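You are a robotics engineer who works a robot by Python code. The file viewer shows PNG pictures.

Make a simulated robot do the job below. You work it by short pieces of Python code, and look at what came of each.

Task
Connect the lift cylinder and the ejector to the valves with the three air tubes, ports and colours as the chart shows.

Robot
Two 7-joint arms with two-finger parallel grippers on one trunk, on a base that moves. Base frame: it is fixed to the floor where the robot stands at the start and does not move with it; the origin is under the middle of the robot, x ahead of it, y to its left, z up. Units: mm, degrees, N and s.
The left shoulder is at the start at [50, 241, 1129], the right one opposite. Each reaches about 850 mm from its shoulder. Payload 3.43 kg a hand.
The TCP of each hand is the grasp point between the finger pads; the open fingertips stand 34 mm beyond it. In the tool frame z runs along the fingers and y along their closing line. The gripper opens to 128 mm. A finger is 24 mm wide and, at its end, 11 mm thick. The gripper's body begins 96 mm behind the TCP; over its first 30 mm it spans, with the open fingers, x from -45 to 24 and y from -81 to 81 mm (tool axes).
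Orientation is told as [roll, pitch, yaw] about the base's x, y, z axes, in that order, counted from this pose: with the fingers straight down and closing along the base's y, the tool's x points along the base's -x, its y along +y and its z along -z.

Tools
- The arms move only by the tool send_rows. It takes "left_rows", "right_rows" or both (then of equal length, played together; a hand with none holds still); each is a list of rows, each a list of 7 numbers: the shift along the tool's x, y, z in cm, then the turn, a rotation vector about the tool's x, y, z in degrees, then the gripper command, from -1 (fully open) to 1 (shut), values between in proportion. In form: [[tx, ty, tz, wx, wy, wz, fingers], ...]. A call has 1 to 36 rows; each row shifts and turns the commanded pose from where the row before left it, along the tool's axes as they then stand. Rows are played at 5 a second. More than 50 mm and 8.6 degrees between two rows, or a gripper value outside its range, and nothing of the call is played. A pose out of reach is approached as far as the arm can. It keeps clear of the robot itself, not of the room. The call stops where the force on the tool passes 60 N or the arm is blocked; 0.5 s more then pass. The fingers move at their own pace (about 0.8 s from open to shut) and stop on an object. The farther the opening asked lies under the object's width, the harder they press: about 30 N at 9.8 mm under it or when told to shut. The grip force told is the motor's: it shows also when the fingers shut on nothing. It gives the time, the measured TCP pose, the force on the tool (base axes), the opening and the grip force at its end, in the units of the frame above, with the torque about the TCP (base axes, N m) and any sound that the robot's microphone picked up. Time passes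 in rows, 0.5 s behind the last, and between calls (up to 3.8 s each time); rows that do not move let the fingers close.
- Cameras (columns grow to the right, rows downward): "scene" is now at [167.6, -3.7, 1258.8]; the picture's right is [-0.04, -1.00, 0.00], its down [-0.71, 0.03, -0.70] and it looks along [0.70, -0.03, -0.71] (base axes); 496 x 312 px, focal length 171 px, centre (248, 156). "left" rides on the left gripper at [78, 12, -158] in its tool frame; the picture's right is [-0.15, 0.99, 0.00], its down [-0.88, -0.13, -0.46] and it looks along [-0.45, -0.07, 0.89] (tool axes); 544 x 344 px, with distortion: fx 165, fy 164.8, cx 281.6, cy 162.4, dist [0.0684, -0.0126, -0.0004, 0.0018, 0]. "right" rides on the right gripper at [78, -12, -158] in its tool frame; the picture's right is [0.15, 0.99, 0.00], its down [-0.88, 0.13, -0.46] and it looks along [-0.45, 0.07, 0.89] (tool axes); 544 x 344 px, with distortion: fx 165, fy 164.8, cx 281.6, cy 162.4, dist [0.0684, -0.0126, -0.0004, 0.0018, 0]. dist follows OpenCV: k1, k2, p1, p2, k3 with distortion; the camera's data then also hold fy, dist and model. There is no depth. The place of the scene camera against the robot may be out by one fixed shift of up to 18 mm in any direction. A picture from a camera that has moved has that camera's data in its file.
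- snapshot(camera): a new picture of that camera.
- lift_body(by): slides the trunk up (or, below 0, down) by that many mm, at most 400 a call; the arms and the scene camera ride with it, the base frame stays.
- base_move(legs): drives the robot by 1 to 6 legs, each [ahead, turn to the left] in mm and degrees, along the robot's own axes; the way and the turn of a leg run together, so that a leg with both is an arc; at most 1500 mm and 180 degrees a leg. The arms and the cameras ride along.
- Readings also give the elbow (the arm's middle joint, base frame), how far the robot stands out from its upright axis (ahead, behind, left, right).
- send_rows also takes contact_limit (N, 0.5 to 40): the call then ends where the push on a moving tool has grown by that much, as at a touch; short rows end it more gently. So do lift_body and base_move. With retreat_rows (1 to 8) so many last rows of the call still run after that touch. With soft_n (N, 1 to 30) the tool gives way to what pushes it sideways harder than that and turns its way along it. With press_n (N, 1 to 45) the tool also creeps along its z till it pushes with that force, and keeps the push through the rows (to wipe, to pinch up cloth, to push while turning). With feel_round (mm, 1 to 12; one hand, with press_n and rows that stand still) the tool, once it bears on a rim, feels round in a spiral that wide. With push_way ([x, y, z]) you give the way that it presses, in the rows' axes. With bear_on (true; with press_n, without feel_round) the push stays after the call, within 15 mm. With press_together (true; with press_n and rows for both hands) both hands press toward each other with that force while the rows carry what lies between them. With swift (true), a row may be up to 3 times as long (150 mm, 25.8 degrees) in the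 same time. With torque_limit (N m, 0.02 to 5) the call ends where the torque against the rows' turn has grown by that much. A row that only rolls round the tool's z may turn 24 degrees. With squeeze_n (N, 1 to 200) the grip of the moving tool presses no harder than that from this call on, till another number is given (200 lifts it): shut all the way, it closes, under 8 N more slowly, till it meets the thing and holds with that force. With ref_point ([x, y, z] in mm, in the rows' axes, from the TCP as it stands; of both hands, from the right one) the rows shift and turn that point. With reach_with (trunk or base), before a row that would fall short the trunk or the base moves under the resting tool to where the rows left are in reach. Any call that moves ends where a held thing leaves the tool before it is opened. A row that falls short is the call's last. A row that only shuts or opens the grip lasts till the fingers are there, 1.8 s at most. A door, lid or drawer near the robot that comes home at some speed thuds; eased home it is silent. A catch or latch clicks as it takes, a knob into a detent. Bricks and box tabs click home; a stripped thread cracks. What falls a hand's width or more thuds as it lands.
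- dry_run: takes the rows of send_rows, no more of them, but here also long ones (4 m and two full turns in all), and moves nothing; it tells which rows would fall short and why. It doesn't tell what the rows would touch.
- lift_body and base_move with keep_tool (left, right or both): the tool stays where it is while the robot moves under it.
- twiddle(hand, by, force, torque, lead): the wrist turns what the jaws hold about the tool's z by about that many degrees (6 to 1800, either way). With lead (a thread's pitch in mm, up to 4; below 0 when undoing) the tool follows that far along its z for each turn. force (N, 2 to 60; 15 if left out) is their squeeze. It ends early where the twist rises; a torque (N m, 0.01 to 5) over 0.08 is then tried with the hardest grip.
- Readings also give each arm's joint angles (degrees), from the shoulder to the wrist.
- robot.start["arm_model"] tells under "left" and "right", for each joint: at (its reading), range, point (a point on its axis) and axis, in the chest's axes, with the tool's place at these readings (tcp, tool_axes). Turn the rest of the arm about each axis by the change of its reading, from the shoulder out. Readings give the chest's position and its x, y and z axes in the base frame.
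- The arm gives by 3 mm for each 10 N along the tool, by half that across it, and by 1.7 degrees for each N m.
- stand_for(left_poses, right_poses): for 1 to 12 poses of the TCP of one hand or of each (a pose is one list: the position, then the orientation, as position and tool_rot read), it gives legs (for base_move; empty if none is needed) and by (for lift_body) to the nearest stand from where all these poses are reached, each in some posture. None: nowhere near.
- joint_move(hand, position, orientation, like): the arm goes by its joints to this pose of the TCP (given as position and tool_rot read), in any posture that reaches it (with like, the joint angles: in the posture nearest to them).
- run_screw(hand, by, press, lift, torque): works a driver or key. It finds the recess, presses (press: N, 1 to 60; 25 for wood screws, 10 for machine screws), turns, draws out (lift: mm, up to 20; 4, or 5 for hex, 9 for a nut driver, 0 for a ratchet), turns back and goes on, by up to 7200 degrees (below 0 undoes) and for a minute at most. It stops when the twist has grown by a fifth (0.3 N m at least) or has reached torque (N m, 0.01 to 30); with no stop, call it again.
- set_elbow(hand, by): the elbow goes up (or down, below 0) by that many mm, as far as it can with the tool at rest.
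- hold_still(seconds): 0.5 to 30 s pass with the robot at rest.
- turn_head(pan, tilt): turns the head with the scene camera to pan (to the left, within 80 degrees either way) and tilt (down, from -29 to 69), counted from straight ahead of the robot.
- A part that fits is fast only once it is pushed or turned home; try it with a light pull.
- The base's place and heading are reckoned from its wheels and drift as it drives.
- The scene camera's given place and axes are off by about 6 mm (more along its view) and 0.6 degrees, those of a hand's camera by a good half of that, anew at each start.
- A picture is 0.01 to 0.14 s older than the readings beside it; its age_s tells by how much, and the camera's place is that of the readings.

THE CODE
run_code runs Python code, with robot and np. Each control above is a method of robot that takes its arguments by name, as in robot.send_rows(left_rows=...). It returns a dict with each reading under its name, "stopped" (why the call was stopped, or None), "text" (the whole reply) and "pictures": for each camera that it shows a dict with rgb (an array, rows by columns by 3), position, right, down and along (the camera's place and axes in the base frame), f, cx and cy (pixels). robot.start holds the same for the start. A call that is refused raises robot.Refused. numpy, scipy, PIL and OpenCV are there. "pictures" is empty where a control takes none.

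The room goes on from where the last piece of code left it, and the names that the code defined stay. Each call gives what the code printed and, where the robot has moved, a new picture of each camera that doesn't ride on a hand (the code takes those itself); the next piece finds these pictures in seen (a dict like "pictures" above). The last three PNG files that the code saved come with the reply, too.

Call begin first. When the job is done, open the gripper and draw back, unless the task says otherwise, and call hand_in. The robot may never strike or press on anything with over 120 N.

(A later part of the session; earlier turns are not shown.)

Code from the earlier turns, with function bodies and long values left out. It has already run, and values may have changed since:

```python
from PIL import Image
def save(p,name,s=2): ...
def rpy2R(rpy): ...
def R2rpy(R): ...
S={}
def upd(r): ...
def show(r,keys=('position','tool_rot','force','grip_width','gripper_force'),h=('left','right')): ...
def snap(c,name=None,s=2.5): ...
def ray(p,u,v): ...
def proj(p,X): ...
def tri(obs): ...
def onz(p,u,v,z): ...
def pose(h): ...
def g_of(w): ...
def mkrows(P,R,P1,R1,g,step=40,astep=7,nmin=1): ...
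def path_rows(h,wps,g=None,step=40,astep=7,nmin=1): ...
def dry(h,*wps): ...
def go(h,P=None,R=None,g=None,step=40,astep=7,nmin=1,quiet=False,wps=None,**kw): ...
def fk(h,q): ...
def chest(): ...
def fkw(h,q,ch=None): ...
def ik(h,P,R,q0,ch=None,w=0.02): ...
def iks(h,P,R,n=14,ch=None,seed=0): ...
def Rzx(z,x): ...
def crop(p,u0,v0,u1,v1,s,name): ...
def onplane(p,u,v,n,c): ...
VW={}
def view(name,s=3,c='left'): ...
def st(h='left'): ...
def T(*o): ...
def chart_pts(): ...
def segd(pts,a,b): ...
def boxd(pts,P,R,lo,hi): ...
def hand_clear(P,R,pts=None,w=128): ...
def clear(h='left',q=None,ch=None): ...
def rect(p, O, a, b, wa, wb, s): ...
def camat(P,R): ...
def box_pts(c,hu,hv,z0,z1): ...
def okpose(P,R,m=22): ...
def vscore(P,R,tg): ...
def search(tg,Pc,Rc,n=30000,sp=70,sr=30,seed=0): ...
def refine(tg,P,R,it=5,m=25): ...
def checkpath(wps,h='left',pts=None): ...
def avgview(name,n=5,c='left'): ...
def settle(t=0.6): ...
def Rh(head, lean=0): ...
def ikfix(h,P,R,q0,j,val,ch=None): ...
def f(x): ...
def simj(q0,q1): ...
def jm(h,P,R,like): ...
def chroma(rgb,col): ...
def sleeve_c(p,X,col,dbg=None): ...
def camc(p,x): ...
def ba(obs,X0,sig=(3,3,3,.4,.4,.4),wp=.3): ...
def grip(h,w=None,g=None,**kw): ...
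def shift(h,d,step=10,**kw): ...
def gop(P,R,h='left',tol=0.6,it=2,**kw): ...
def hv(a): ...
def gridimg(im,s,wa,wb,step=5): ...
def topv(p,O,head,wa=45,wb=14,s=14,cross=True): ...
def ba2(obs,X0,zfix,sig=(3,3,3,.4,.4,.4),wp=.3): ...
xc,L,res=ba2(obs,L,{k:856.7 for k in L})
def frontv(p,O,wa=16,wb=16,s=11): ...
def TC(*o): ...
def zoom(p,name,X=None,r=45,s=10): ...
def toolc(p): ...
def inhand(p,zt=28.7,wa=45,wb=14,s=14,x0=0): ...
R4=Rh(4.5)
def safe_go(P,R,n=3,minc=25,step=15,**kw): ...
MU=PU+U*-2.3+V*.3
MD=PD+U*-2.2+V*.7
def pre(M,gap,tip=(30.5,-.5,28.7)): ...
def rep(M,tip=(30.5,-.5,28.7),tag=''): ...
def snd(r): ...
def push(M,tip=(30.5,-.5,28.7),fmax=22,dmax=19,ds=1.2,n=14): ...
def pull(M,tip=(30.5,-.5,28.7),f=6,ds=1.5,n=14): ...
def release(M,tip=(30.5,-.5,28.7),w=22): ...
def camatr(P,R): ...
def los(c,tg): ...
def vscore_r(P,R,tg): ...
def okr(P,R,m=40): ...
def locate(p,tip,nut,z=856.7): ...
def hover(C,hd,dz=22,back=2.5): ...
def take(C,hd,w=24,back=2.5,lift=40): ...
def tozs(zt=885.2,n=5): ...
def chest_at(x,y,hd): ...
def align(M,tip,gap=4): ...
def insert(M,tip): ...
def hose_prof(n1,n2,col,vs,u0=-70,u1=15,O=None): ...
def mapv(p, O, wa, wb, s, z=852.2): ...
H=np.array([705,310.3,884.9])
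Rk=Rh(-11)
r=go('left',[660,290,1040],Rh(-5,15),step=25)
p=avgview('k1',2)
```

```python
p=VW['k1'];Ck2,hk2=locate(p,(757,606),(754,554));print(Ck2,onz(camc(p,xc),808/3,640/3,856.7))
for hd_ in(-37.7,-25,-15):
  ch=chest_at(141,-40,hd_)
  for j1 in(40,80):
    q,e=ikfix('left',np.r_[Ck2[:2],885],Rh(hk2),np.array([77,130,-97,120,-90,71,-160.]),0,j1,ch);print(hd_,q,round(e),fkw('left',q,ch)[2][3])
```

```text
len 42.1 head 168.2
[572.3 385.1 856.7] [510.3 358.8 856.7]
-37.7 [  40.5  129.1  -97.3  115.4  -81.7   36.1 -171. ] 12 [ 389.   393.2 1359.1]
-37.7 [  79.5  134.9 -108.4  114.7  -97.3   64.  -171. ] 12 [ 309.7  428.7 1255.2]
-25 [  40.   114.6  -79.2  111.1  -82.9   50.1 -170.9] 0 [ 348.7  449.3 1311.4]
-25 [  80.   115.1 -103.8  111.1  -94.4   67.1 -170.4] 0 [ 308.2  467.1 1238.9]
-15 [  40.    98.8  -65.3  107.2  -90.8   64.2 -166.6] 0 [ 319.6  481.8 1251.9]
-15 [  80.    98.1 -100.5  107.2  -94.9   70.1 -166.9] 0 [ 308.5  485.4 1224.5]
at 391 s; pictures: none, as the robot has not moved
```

```python
grip('left',w=28)
go('left',[690,310,990],Rh(-30),step=25)
r=upd(robot.base_move(legs=[[0,24]],keep_tool='left'));print(r['stopped'],S['robot x, y, heading']);st()
wp=[([650,340,960],Rh(-110)),(np.r_[Ck2[:2]-hv(hk2)[:2]*2.5,925],Rh(hk2))]
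checkpath(wp);dry('left',*wp)
r=go('left',wps=wp,step=25,astep=7);settle();st()
p=avgview('t',3);save(p,'t.png',3);Image.fromarray(topv(p,Ck2,hk2,wb=30)).save('c1.png')
```

```text
left position=[659.2, 290.3, 1039.4] tool_rot=[-0.1, 15.0, 174.8] force=[1.0, -0.4, 0.1] grip_width=28.2 gripper_force=0.1
left position=[690.5, 311.2, 991.5] tool_rot=[0.3, -0.1, 149.9] force=[-0.1, -0.3, -0.2] grip_width=28.2 gripper_force=0.1
None [140.7, -45.1, -14.0]
q [80.4, 72.9, -78.8, 88.4, -92.8, 92.1, -0.9] elbow [420.5, 436.3, 1215.0] chest z 1231.6
{'fing': 194, 'body': 178, 'cam': 164, 'wrist': 219, 'fore': 233, 'upper': 334, 'dev_fing': 297, 'dev_body': 315, 'dev_cam': 307, 'dev_wrist': 362, 'elbowz': 1217, 'ikok': 0} [  71.4   97.   -86.4  107.4  -92.3   75.2 -167.3]
every row is in reach
left position=[576.6, 385.9, 924.0] tool_rot=[0.3, -0.3, -11.8] force=[-0.7, 0.2, 0.6] grip_width=28.2 gripper_force=0.0
q [66.2, 97.5, -80.5, 107.6, -91.7, 75.5, -167.3] elbow [304.8, 487.4, 1233.6] chest z 1223.9
at 404 s; pictures: scene, t.png, c1.png
```

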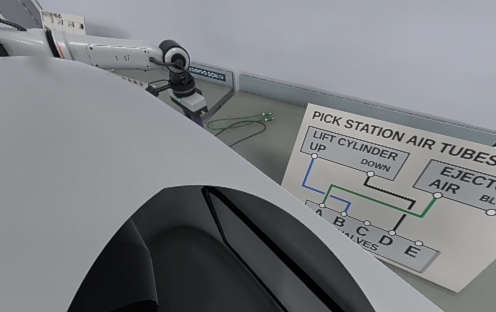

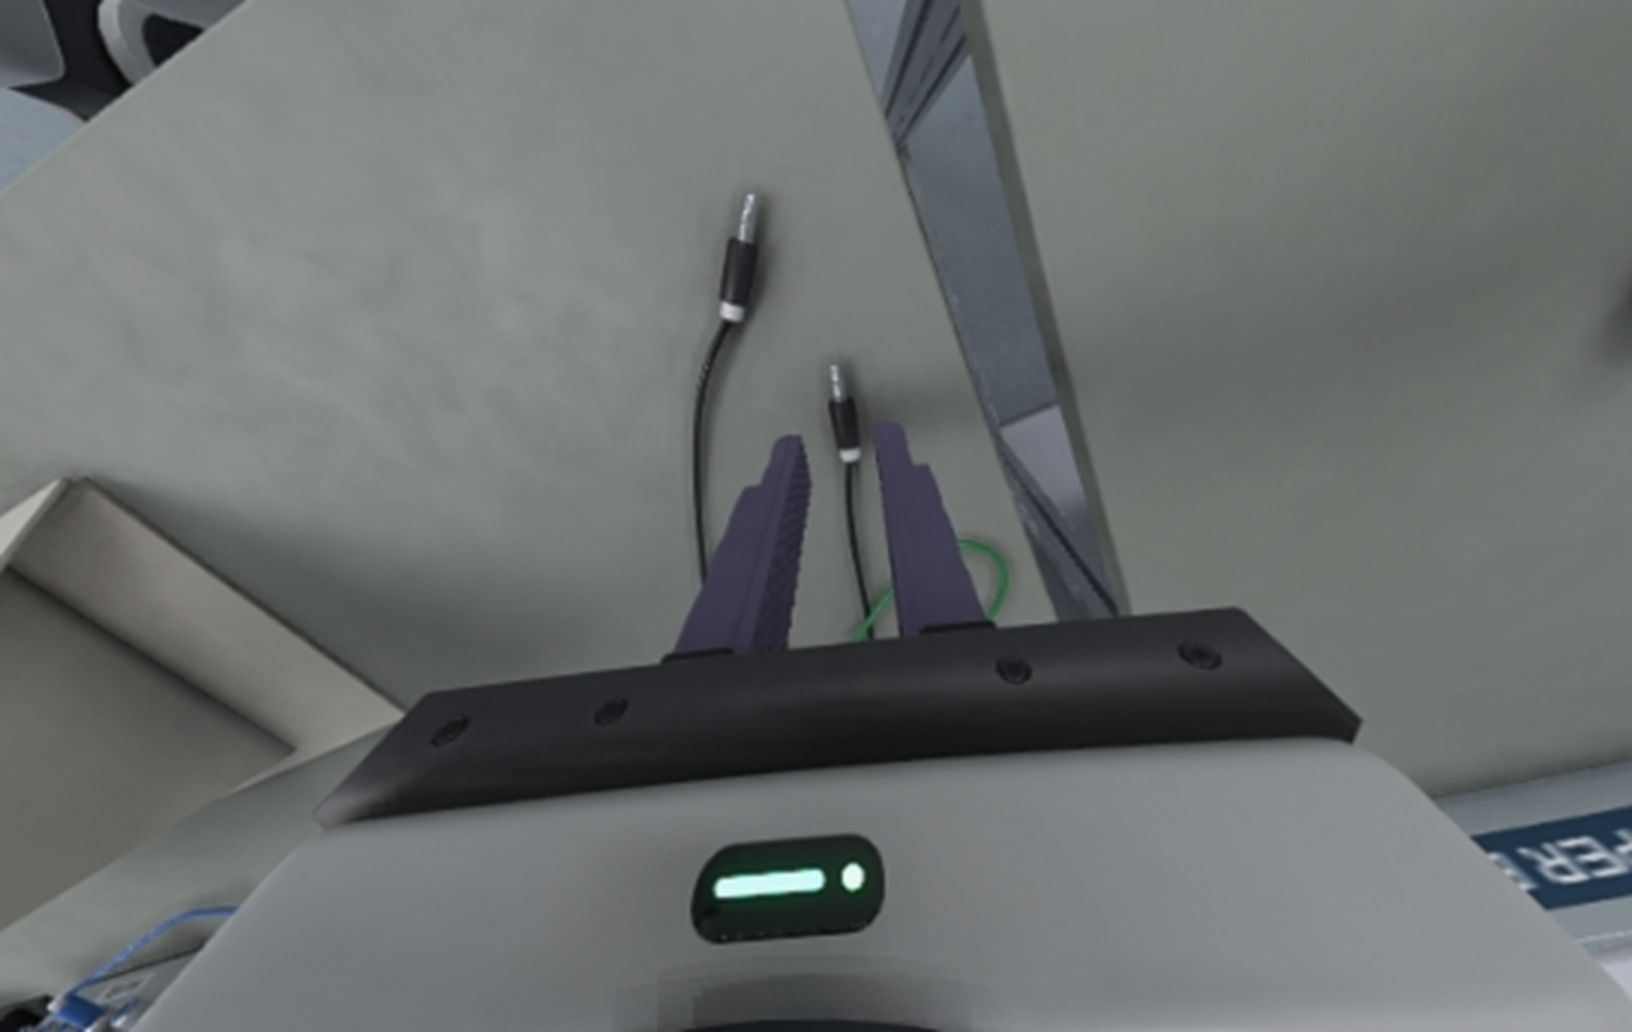

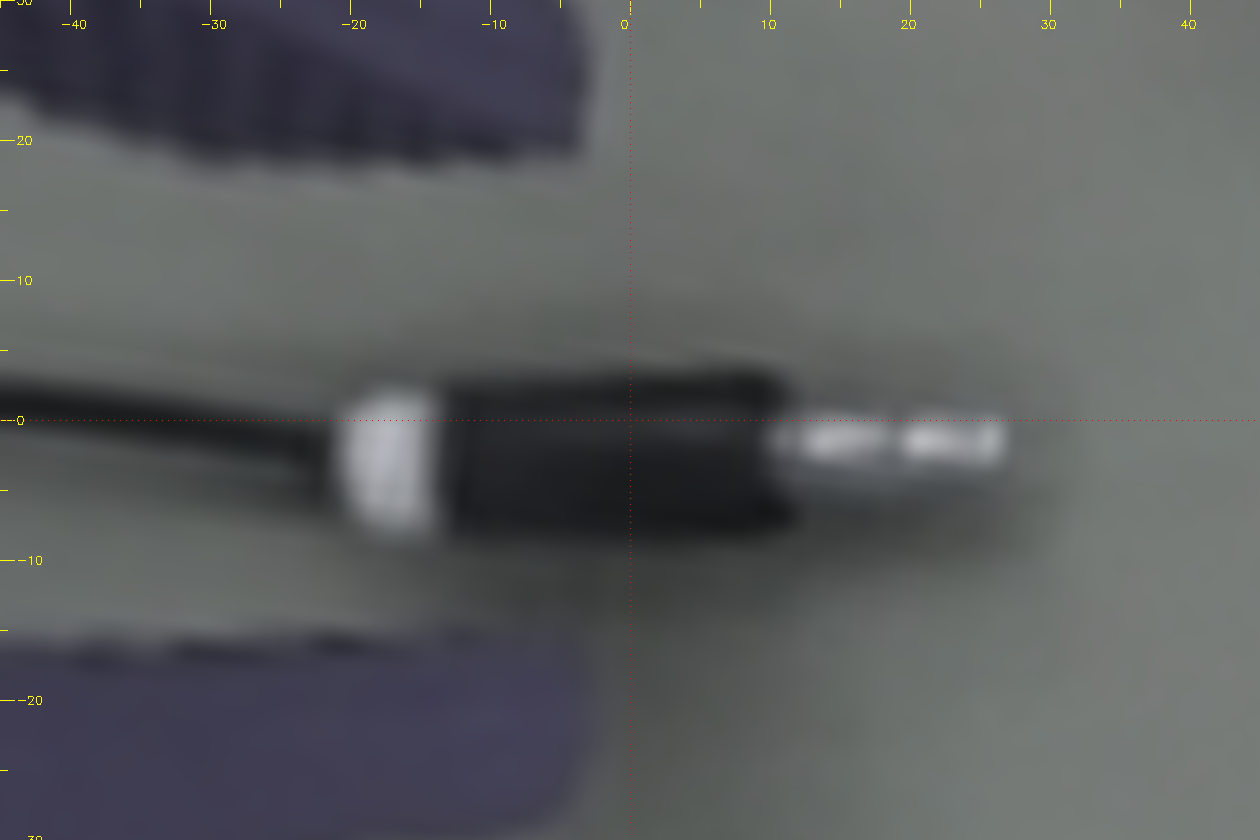

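```python
def take(C,hd,w=24,back=2.5,lift=30):
    grip('left',w=w)
    Pg=C-hv(hd)*back;Pg[2]=885.4
    r=gop(Pg+[0,0,17],Rh(hd),step=6)
    r=gop(Pg+[0,0,2],Rh(hd),step=1.5,contact_limit=4,it=1)
    if r['stopped']: return
    z=tozs(885.2,4)
    avgview('pre',3)
    grip('left',g=1.);settle();show(S,h='left')
    p0=avgview('held0',3);zg=((toolc(p0)[0][2]+p0['P'][2])/2+z)/2;print('z at grip',zg)
    r=shift('left',[0,0,lift],step=8);settle();show(S,h='left')
    p1=avgview('held1',3)
    Image.fromarray(np.vstack([inhand(VW[n],zg-856.7) for n in('pre','held0','held1')])).save('c1.png')
    return zg-856.7
C=Ck2+hv(hk2)*-1.5+hv(hk2+90)*-2.5;hd=hk2+1.5
zt=take(C,hd,w=26,lift=15);st()
```

```text
left position=[576.0, 385.8, 924.0] tool_rot=[0.4, -0.2, -11.7] force=[-0.6, 0.4, 0.3] grip_width=26.2 gripper_force=0.0
left position=[576.6, 386.3, 902.2] tool_rot=[-0.2, 0.0, -10.1] force=[-0.9, -0.5, -0.9] grip_width=26.2 gripper_force=0.0
left position=[576.8, 386.2, 886.9] tool_rot=[0.1, -0.1, -10.5] force=[0.7, -1.0, 0.7] grip_width=26.2 gripper_force=0.0
z 887.0 [0.7, -1.0, 0.7]
z 886.2 [-0.5, -0.3, -1.6]
z 885.2 [0.7, 0.2, 0.5]
left position=[576.2, 386.4, 885.1] tool_rot=[0.1, -0.1, -10.5] force=[0.2, 1.0, 0.2] grip_width=11.4 gripper_force=29.9
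left position=[576.2, 386.3, 885.1] tool_rot=[0.1, -0.1, -10.5] force=[-0.3, 1.0, 0.0] grip_width=11.4 gripper_force=29.7
z at grip 885.1708524348227
left position=[576.2, 385.6, 899.6] tool_rot=[0.1, -0.1, -10.5] force=[0.1, -0.6, 1.1] grip_width=11.4 gripper_force=30.3
q [63.3, 96.0, -81.9, 106.1, -92.7, 71.5, -166.0] elbow [308.8, 483.4, 1229.8] chest z 1223.9
at 419 s; pictures: scene, c1.png
```

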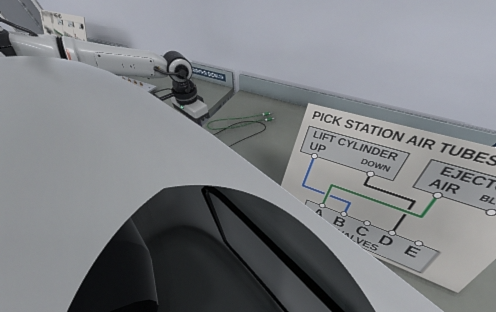

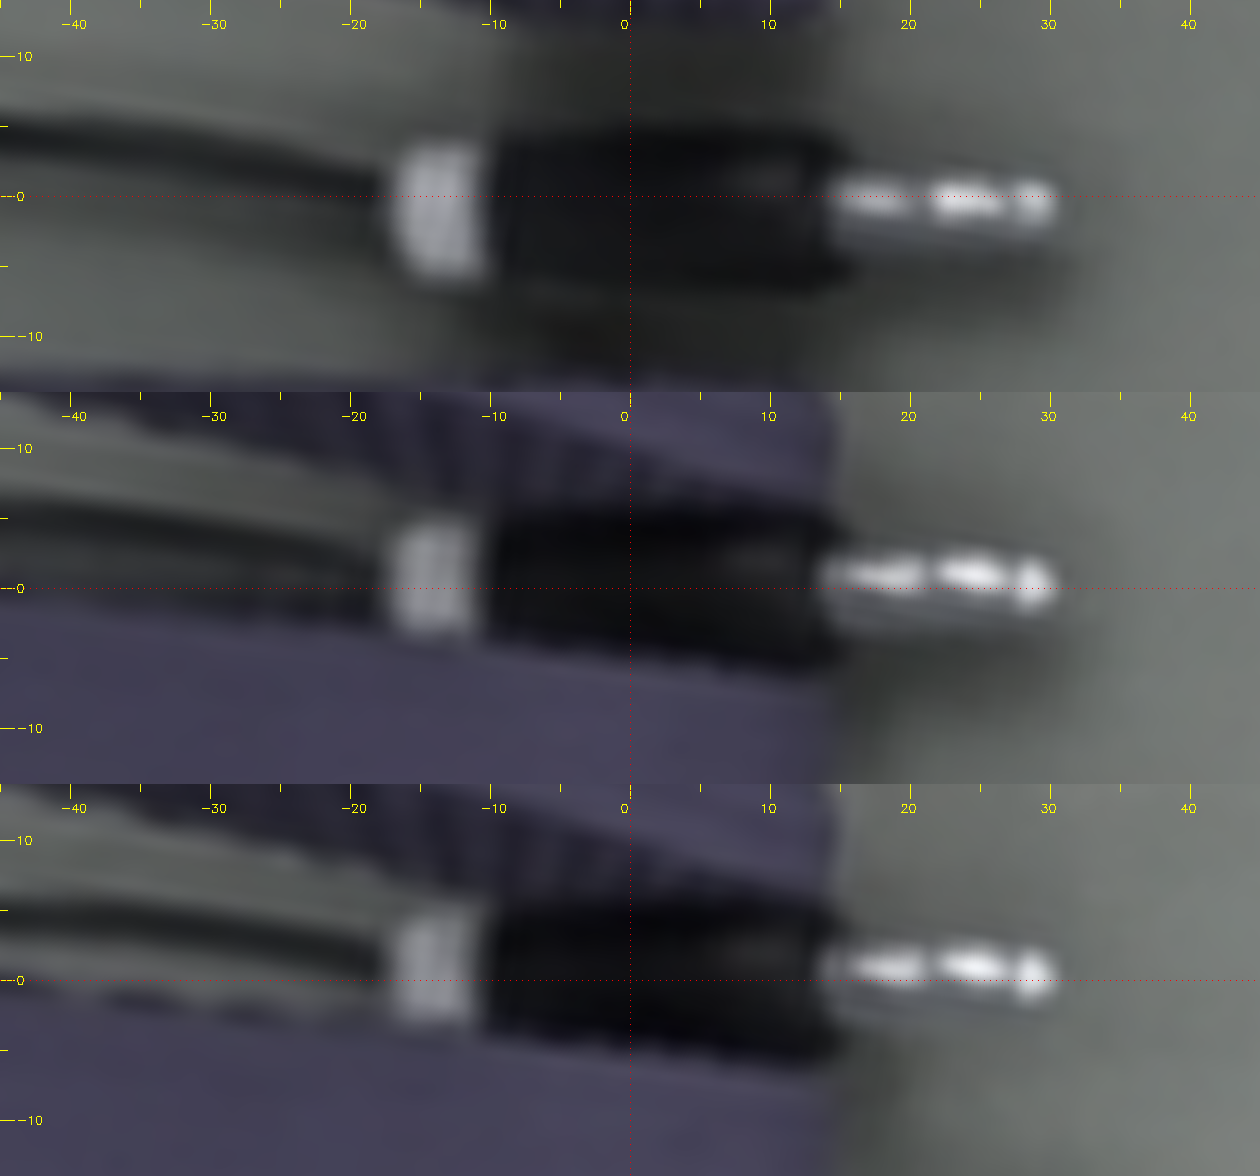

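```python
TIP=(30.5,-.2,zt)
wp=[([545,330,903],Rh(195)),([545,220,903],Rh(240))]
checkpath(wp)
r=go('left',wps=wp,step=8,astep=4);settle();st()
ps_=snap('scene');crop(ps_,170,85,320,185,8,'c1.png');view('t');
```

```text
{'fing': 132, 'body': 100, 'cam': 100, 'wrist': 127, 'fore': 133, 'upper': 338, 'dev_fing': 259, 'dev_body': 260, 'dev_cam': 334, 'dev_wrist': 316, 'elbowz': 1199, 'ikok': 0} [  64.6   81.5  -80.7  125.7 -102.4   79.4  -61.2]
left position=[545.1, 221.2, 903.1] tool_rot=[0.1, 0.0, 59.8] force=[0.5, -0.2, -0.8] grip_width=11.4 gripper_force=30.1
q [61.7, 81.5, -77.5, 125.6, -102.5, 79.8, -61.7] elbow [374.3, 462.4, 1198.6] chest z 1223.9
at 424 s; pictures: scene, c1.png, t.png
```

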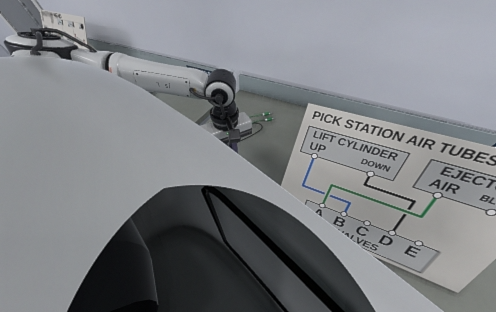

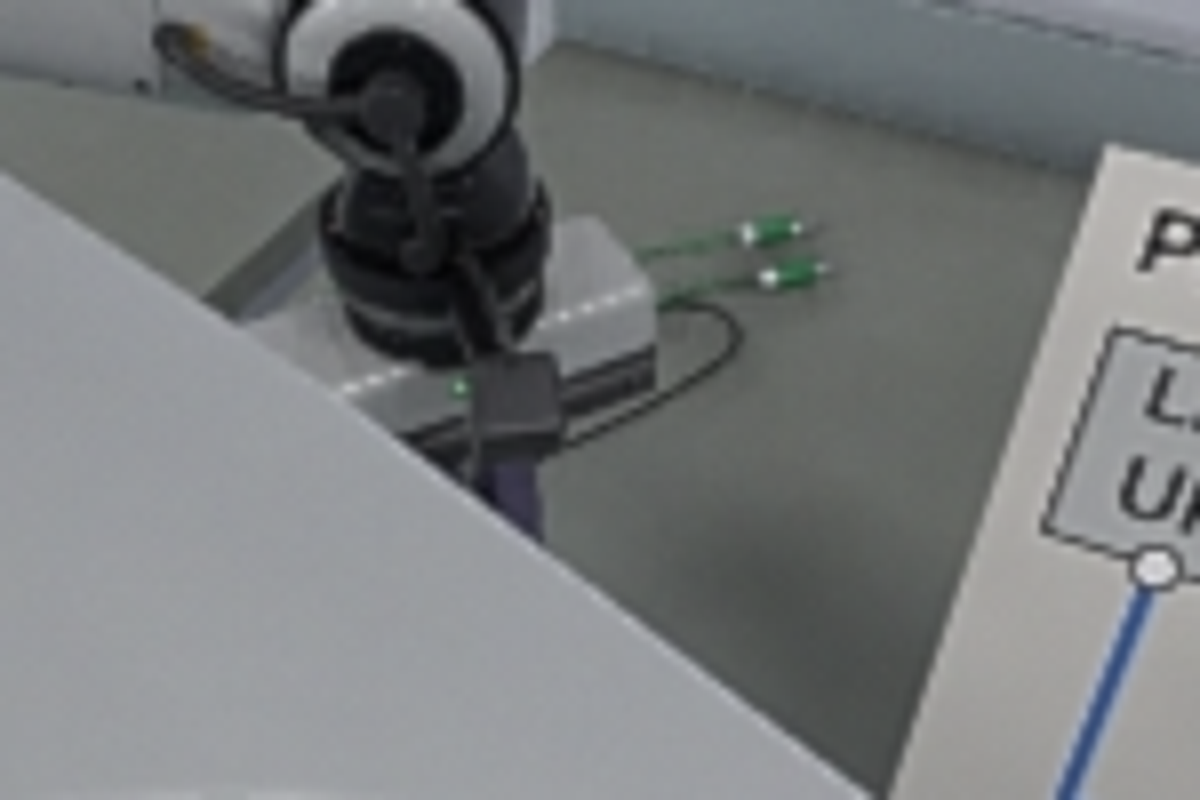

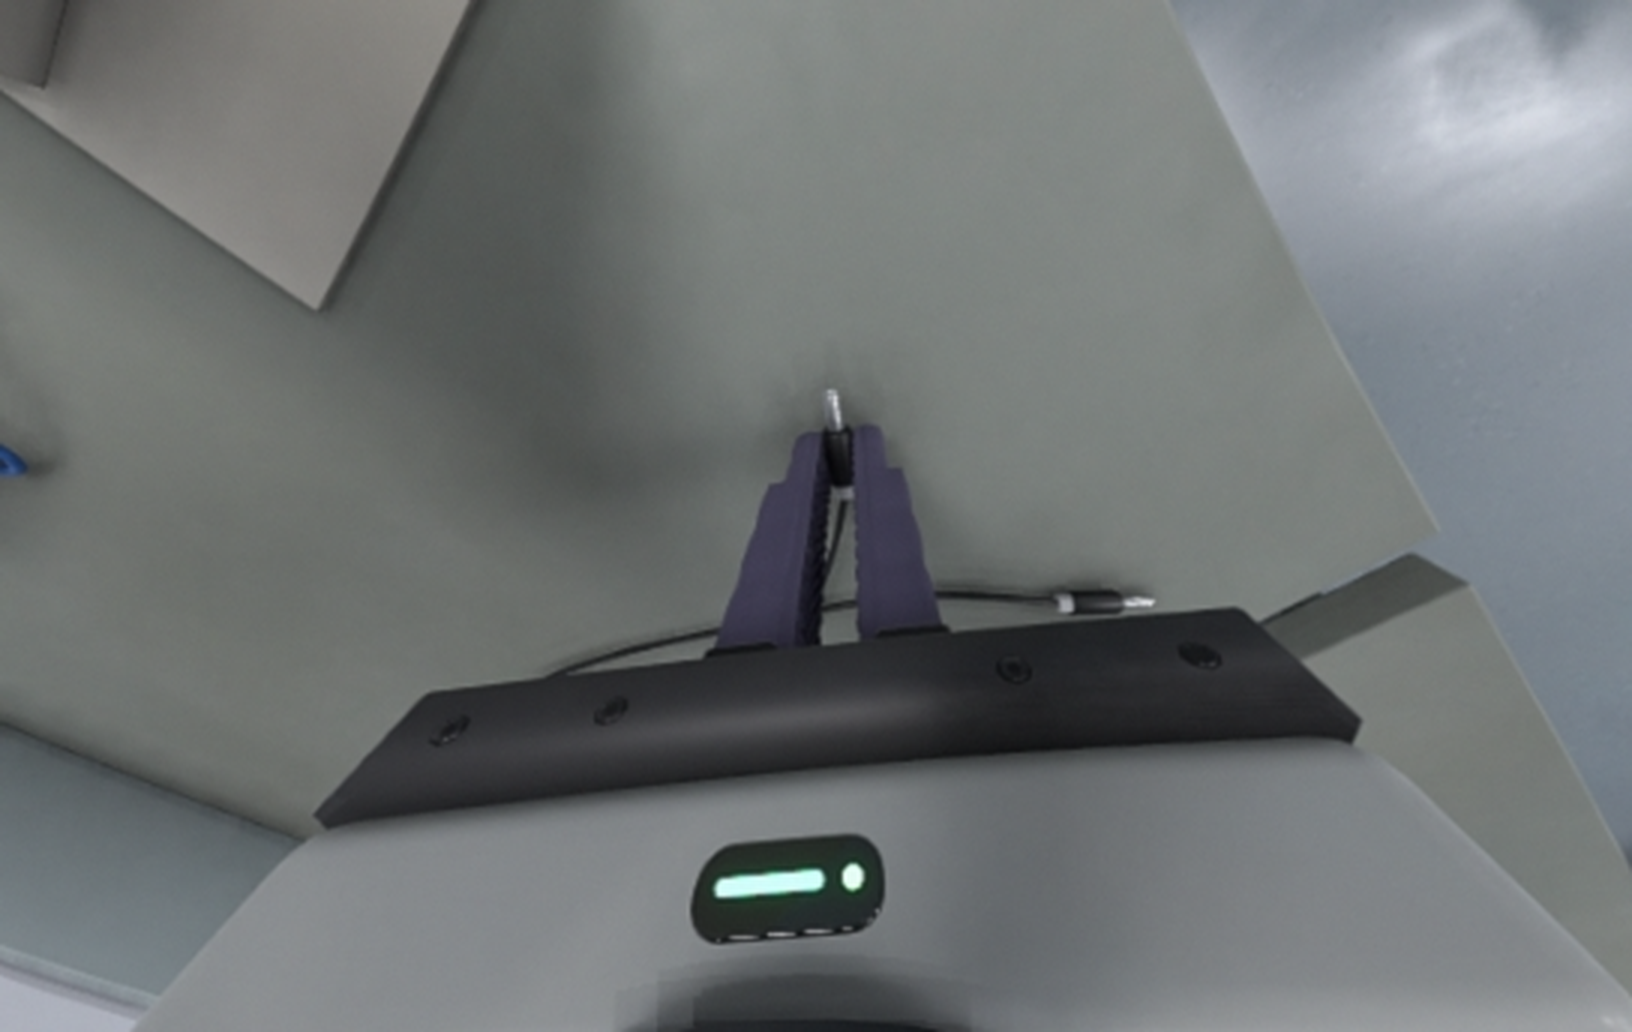

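```python
wp=[([560,190,930],Rh(290)),([660,170,975],Rh(340)),([740,150,990],Rh(4.5))]
checkpath(wp)
r=go('left',wps=wp,step=10,astep=5);settle();st();print(clear())
view('t');
```

```text
{'fing': 52, 'body': 33, 'cam': 21, 'wrist': 73, 'fore': 90, 'upper': 249, 'dev_fing': 97, 'dev_body': 179, 'dev_cam': 217, 'dev_wrist': 234, 'elbowz': 1180, 'ikok': 0} [  77.8   47.5  -70.1   79.1 -100.2   98.9   47.6]
left position=[741.2, 149.8, 989.1] tool_rot=[0.0, -0.2, -175.3] force=[-0.7, -0.3, 0.4] grip_width=11.4 gripper_force=30.3
q [78.9, 47.9, -72.1, 79.1, -99.2, 97.9, 48.0] elbow [511.5, 337.1, 1187.8] chest z 1223.8
{'fing': 117, 'body': 77, 'cam': 161, 'wrist': 104, 'fore': 124, 'upper': 251}
at 432 s; pictures: scene, t.png
```

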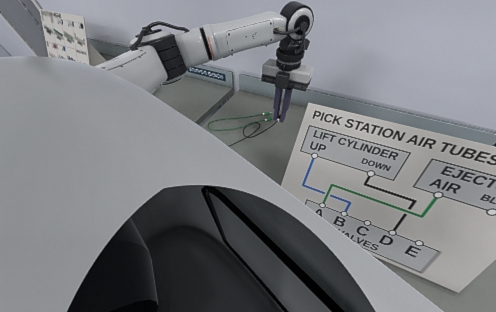

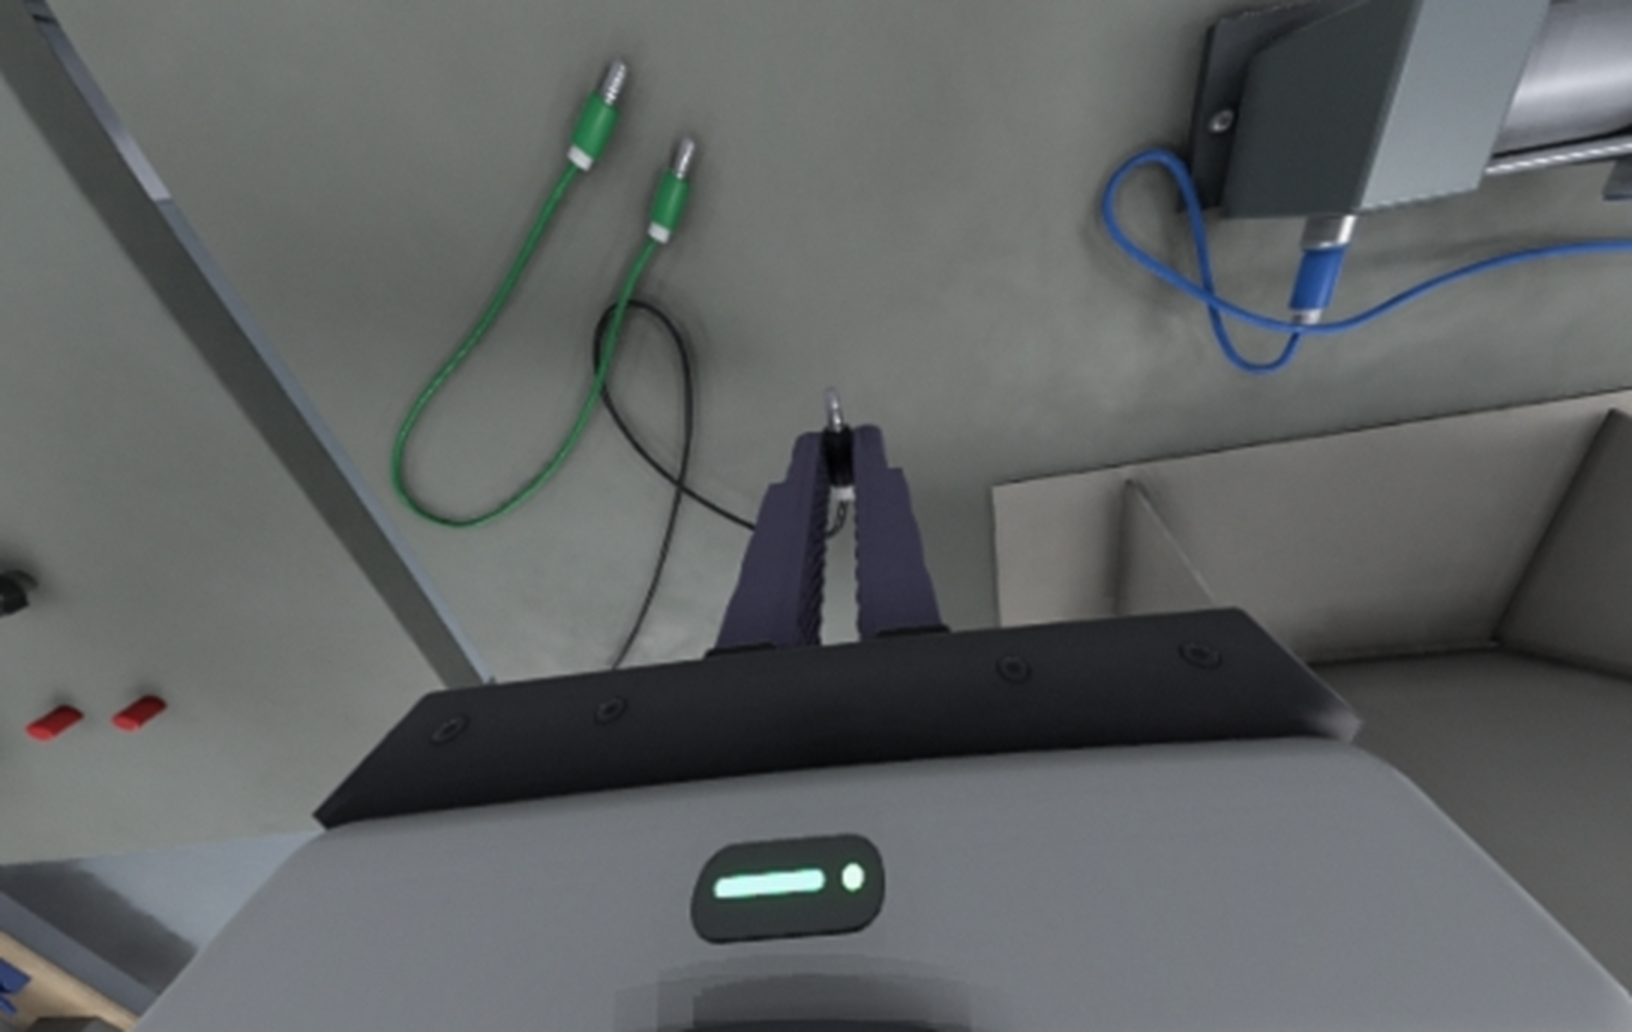

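```python
r=upd(robot.base_move(legs=[[0,-31]],keep_tool='left'));print(r['stopped'],S['robot x, y, heading']);st();print(clear())
if S['left_elbow'][2]<1215: upd(robot.set_elbow(hand='left',by=30));st()
ok=safe_go([748,40,985],R4,2,step=10);settle();view('t');
```

```text
None [137.2, -41.3, -45.4]
q [66.2, 105.5, -71.6, 105.8, -85.2, 83.9, 50.3] elbow [520.2, 347.1, 1252.7] chest z 1223.8
{'fing': 117, 'body': 77, 'cam': 160, 'wrist': 101, 'fore': 126, 'upper': 213}
[746.3, 93.1, 986.2] [-0.3, 0.5, -0.1] {'fing': 91, 'body': 76, 'cam': 153, 'wrist': 79, 'fore': 101, 'upper': 195} elb [552.3, 321.3, 1237.4]
[745.9, 40.0, 984.3] [-0.3, -1.1, -0.9] {'fing': 80, 'body': 64, 'cam': 147, 'wrist': 69, 'fore': 81, 'upper': 171} elb [582.5, 290.9, 1220.4]
at 440 s; pictures: scene, t.png
```

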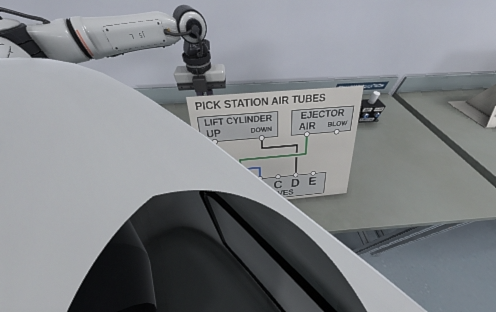

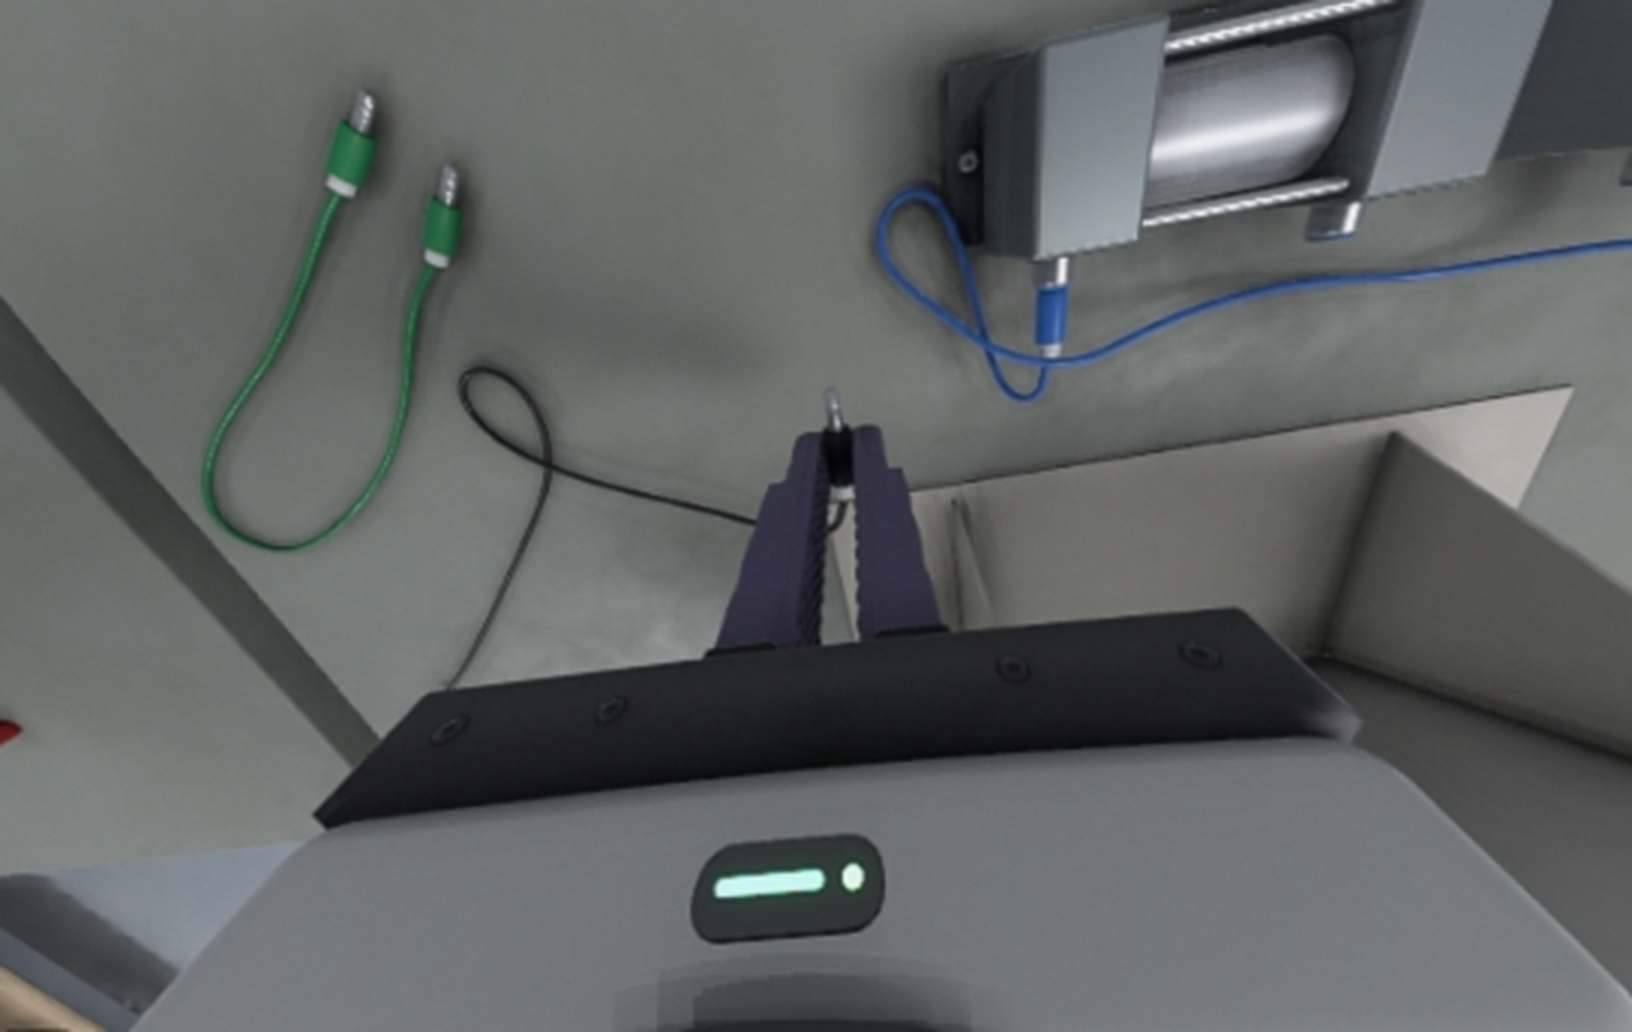

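```python
upd(robot.set_elbow(hand='left',by=30));st()
ok=safe_go([744,-60,985],R4,2,step=10);settle();view('t0')
ok=ok and safe_go(pre(MD,18,TIP)+[0,0,45],R4,2,step=10) and safe_go(pre(MD,16,TIP)+[0,0,12],R4,1,step=8)
settle();st();p=avgview('t',3);save(p,'t.png',3)
Image.fromarray(np.vstack([topv(p,MD,4.5,wa=30,s=20),topv(p,MU,4.5,wa=30,s=20)])).save('c1.png')
```

```text
q [65.7, 89.2, -66.6, 105.2, -90.7, 88.7, 65.7] elbow [581.8, 293.7, 1226.1] chest z 1226.8
[746.1, -10.7, 985.3] [0.0, -0.6, 0.4] {'fing': 75, 'body': 60, 'cam': 141, 'wrist': 63, 'fore': 66, 'upper': 141} elb [608.9, 258.7, 1203.1]
[742.4, -60.2, 984.9] [0.2, 0.6, -0.4] {'fing': 69, 'body': 54, 'cam': 134, 'wrist': 56, 'fore': 50, 'upper': 104} elb [629.3, 217.4, 1193.5]
[751.4, -113.2, 979.1] [0.1, 0.0, -0.9] {'fing': 72, 'body': 56, 'cam': 136, 'wrist': 57, 'fore': 33, 'upper': 59} elb [645.5, 167.5, 1178.2]
[755.6, -170.3, 974.4] [0.3, 0.4, 0.5] {'fing': 69, 'body': 54, 'cam': 135, 'wrist': 54, 'fore': 14, 'upper': 13} elb [650.1, 108.5, 1172.9]
halt
q [72.8, 50.8, -66.9, 81.8, -102.0, 97.7, 77.9] elbow [650.1, 108.5, 1172.9] chest z 1226.7
at 450 s; pictures: scene, t0.png, t.png, c1.png
```

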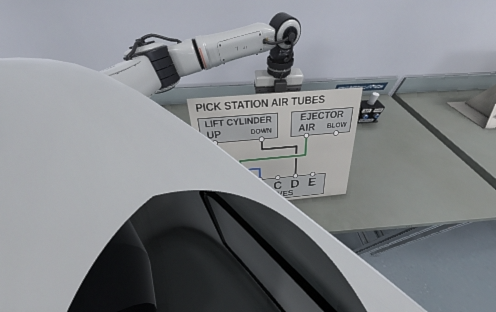

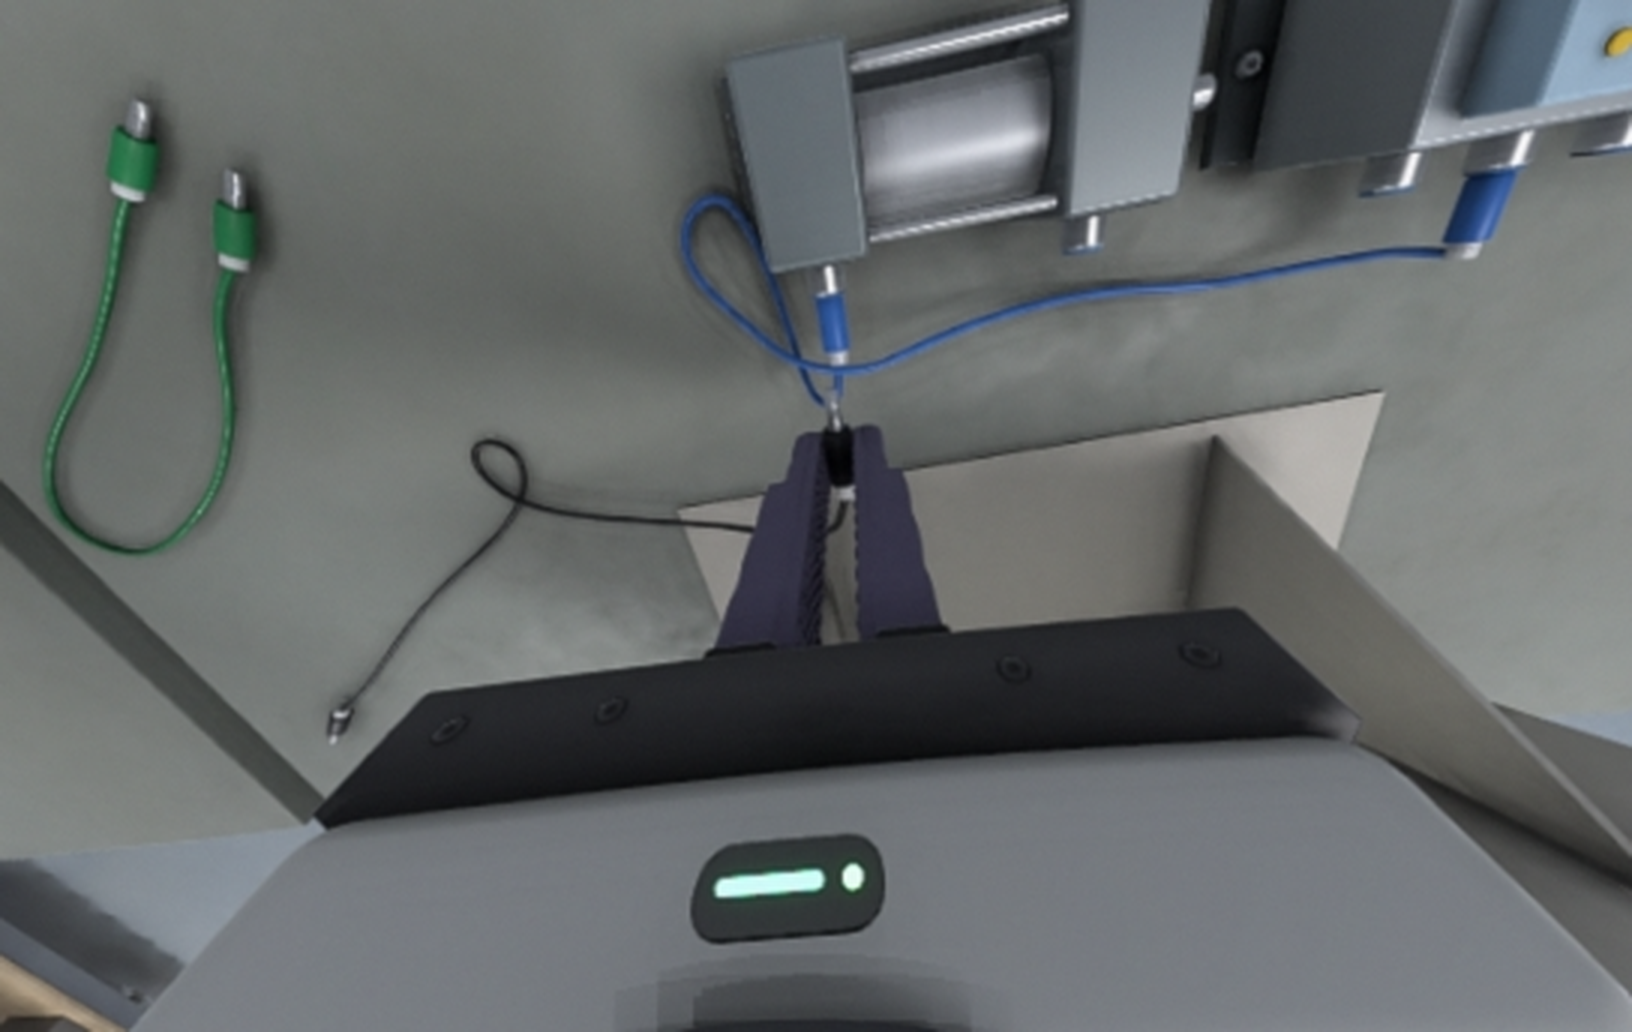

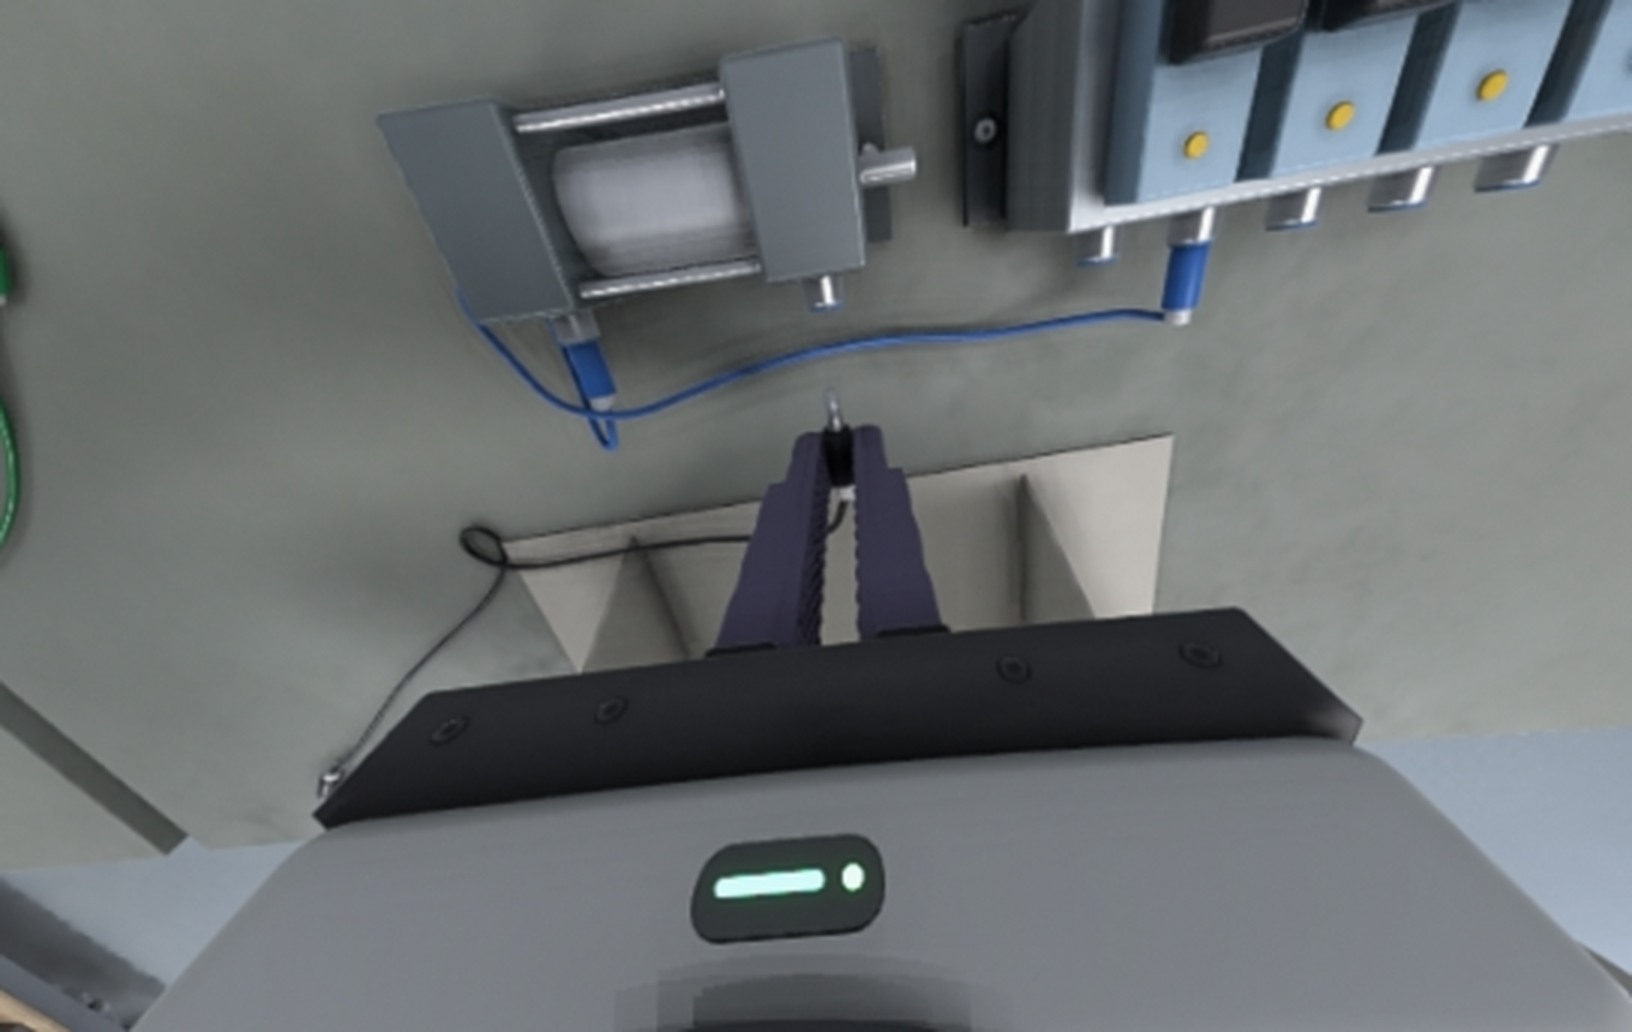

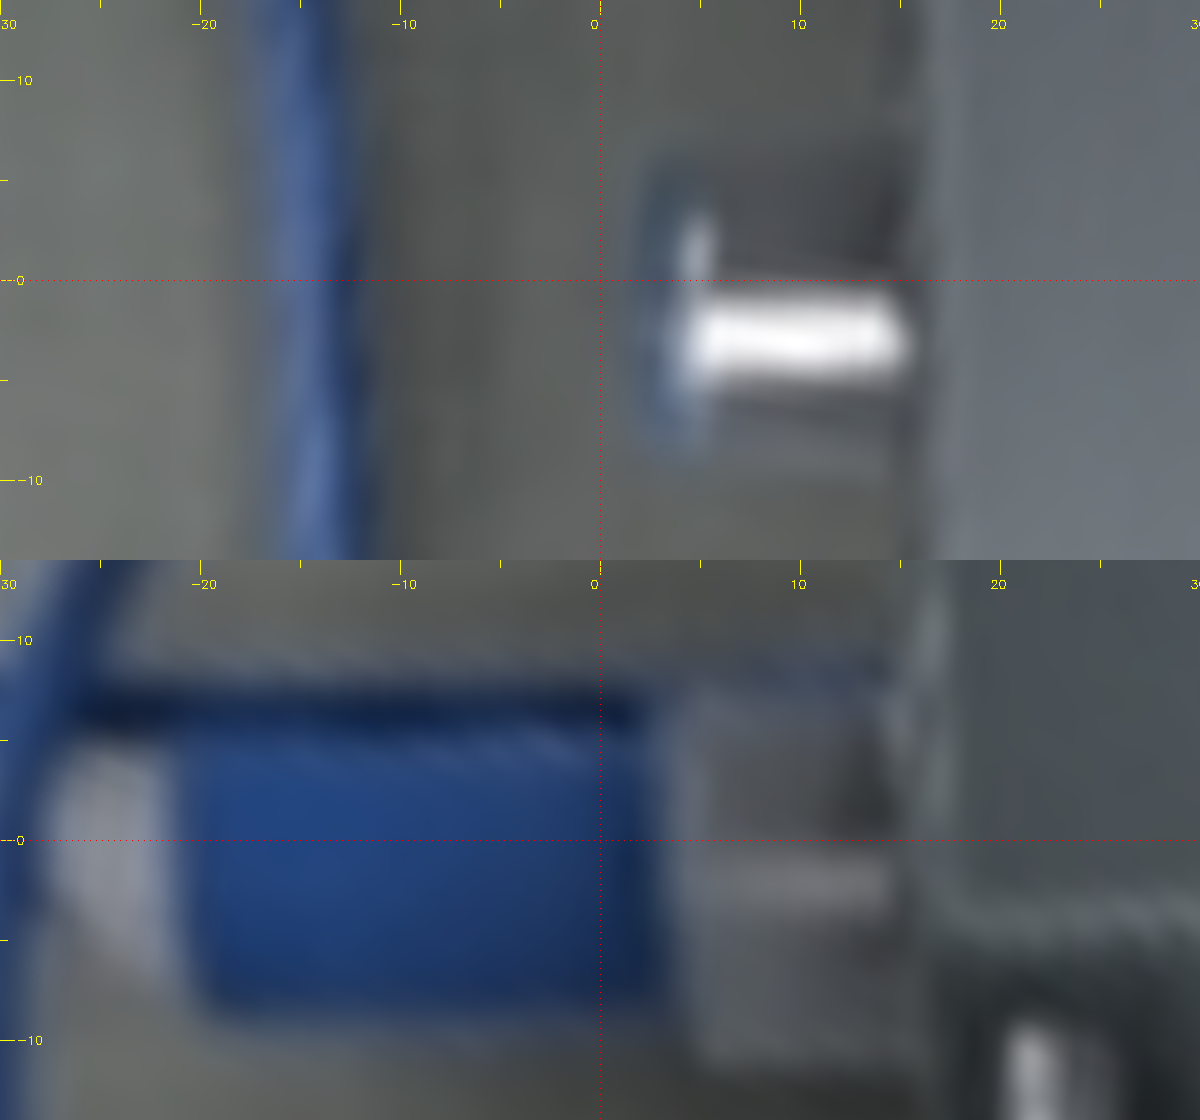

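```python
upd(robot.set_elbow(hand='left',by=100));st();print(clear())
q=camc(VW['t'],xc);print('foot now',onz(q,505/3,543/3,853),onz(q,1172/3,434/3,853))
q=camc(VW['u3'],xc);print('foot R before',onz(q,1369/3,464/3,853));q=camc(VW['u1'],xc);print('foot before',onz(q,654/3,552/3,853),onz(q,1462/3,429/3,853))
q=camc(VW['t'],xc);print('k1 nut',onz(q,333/3,776/3,856.7),'curl',onz(q,482/3,545/3,856))
q=camc(VW['t0'],xc);print('k1 nut earlier',onz(q,341/3,712/3,856.7),onz(q,333/3,741/3,856.7))
```

```text
q [104.9, 50.1, -116.5, 81.7, -77.9, 76.6, 77.9] elbow [654.8, 102.1, 1271.6] chest z 1227.2
{'fing': 68, 'body': 54, 'cam': 135, 'wrist': 55, 'fore': 78, 'upper': 88}
foot now [669.6  50.3 853. ] [ 719.2 -358.7  853. ]
foot R before [ 717.7 -358.7  853. ]
foot before [668.6  53.4 853. ] [ 715.3 -359.2  853. ]
k1 nut [463.6 255.9 856.7] curl [670.9  62.1 856. ]
k1 nut earlier [506.5 352.7 856.7] [474.6 375.2 856.7]
at 452 s; pictures: scene
```

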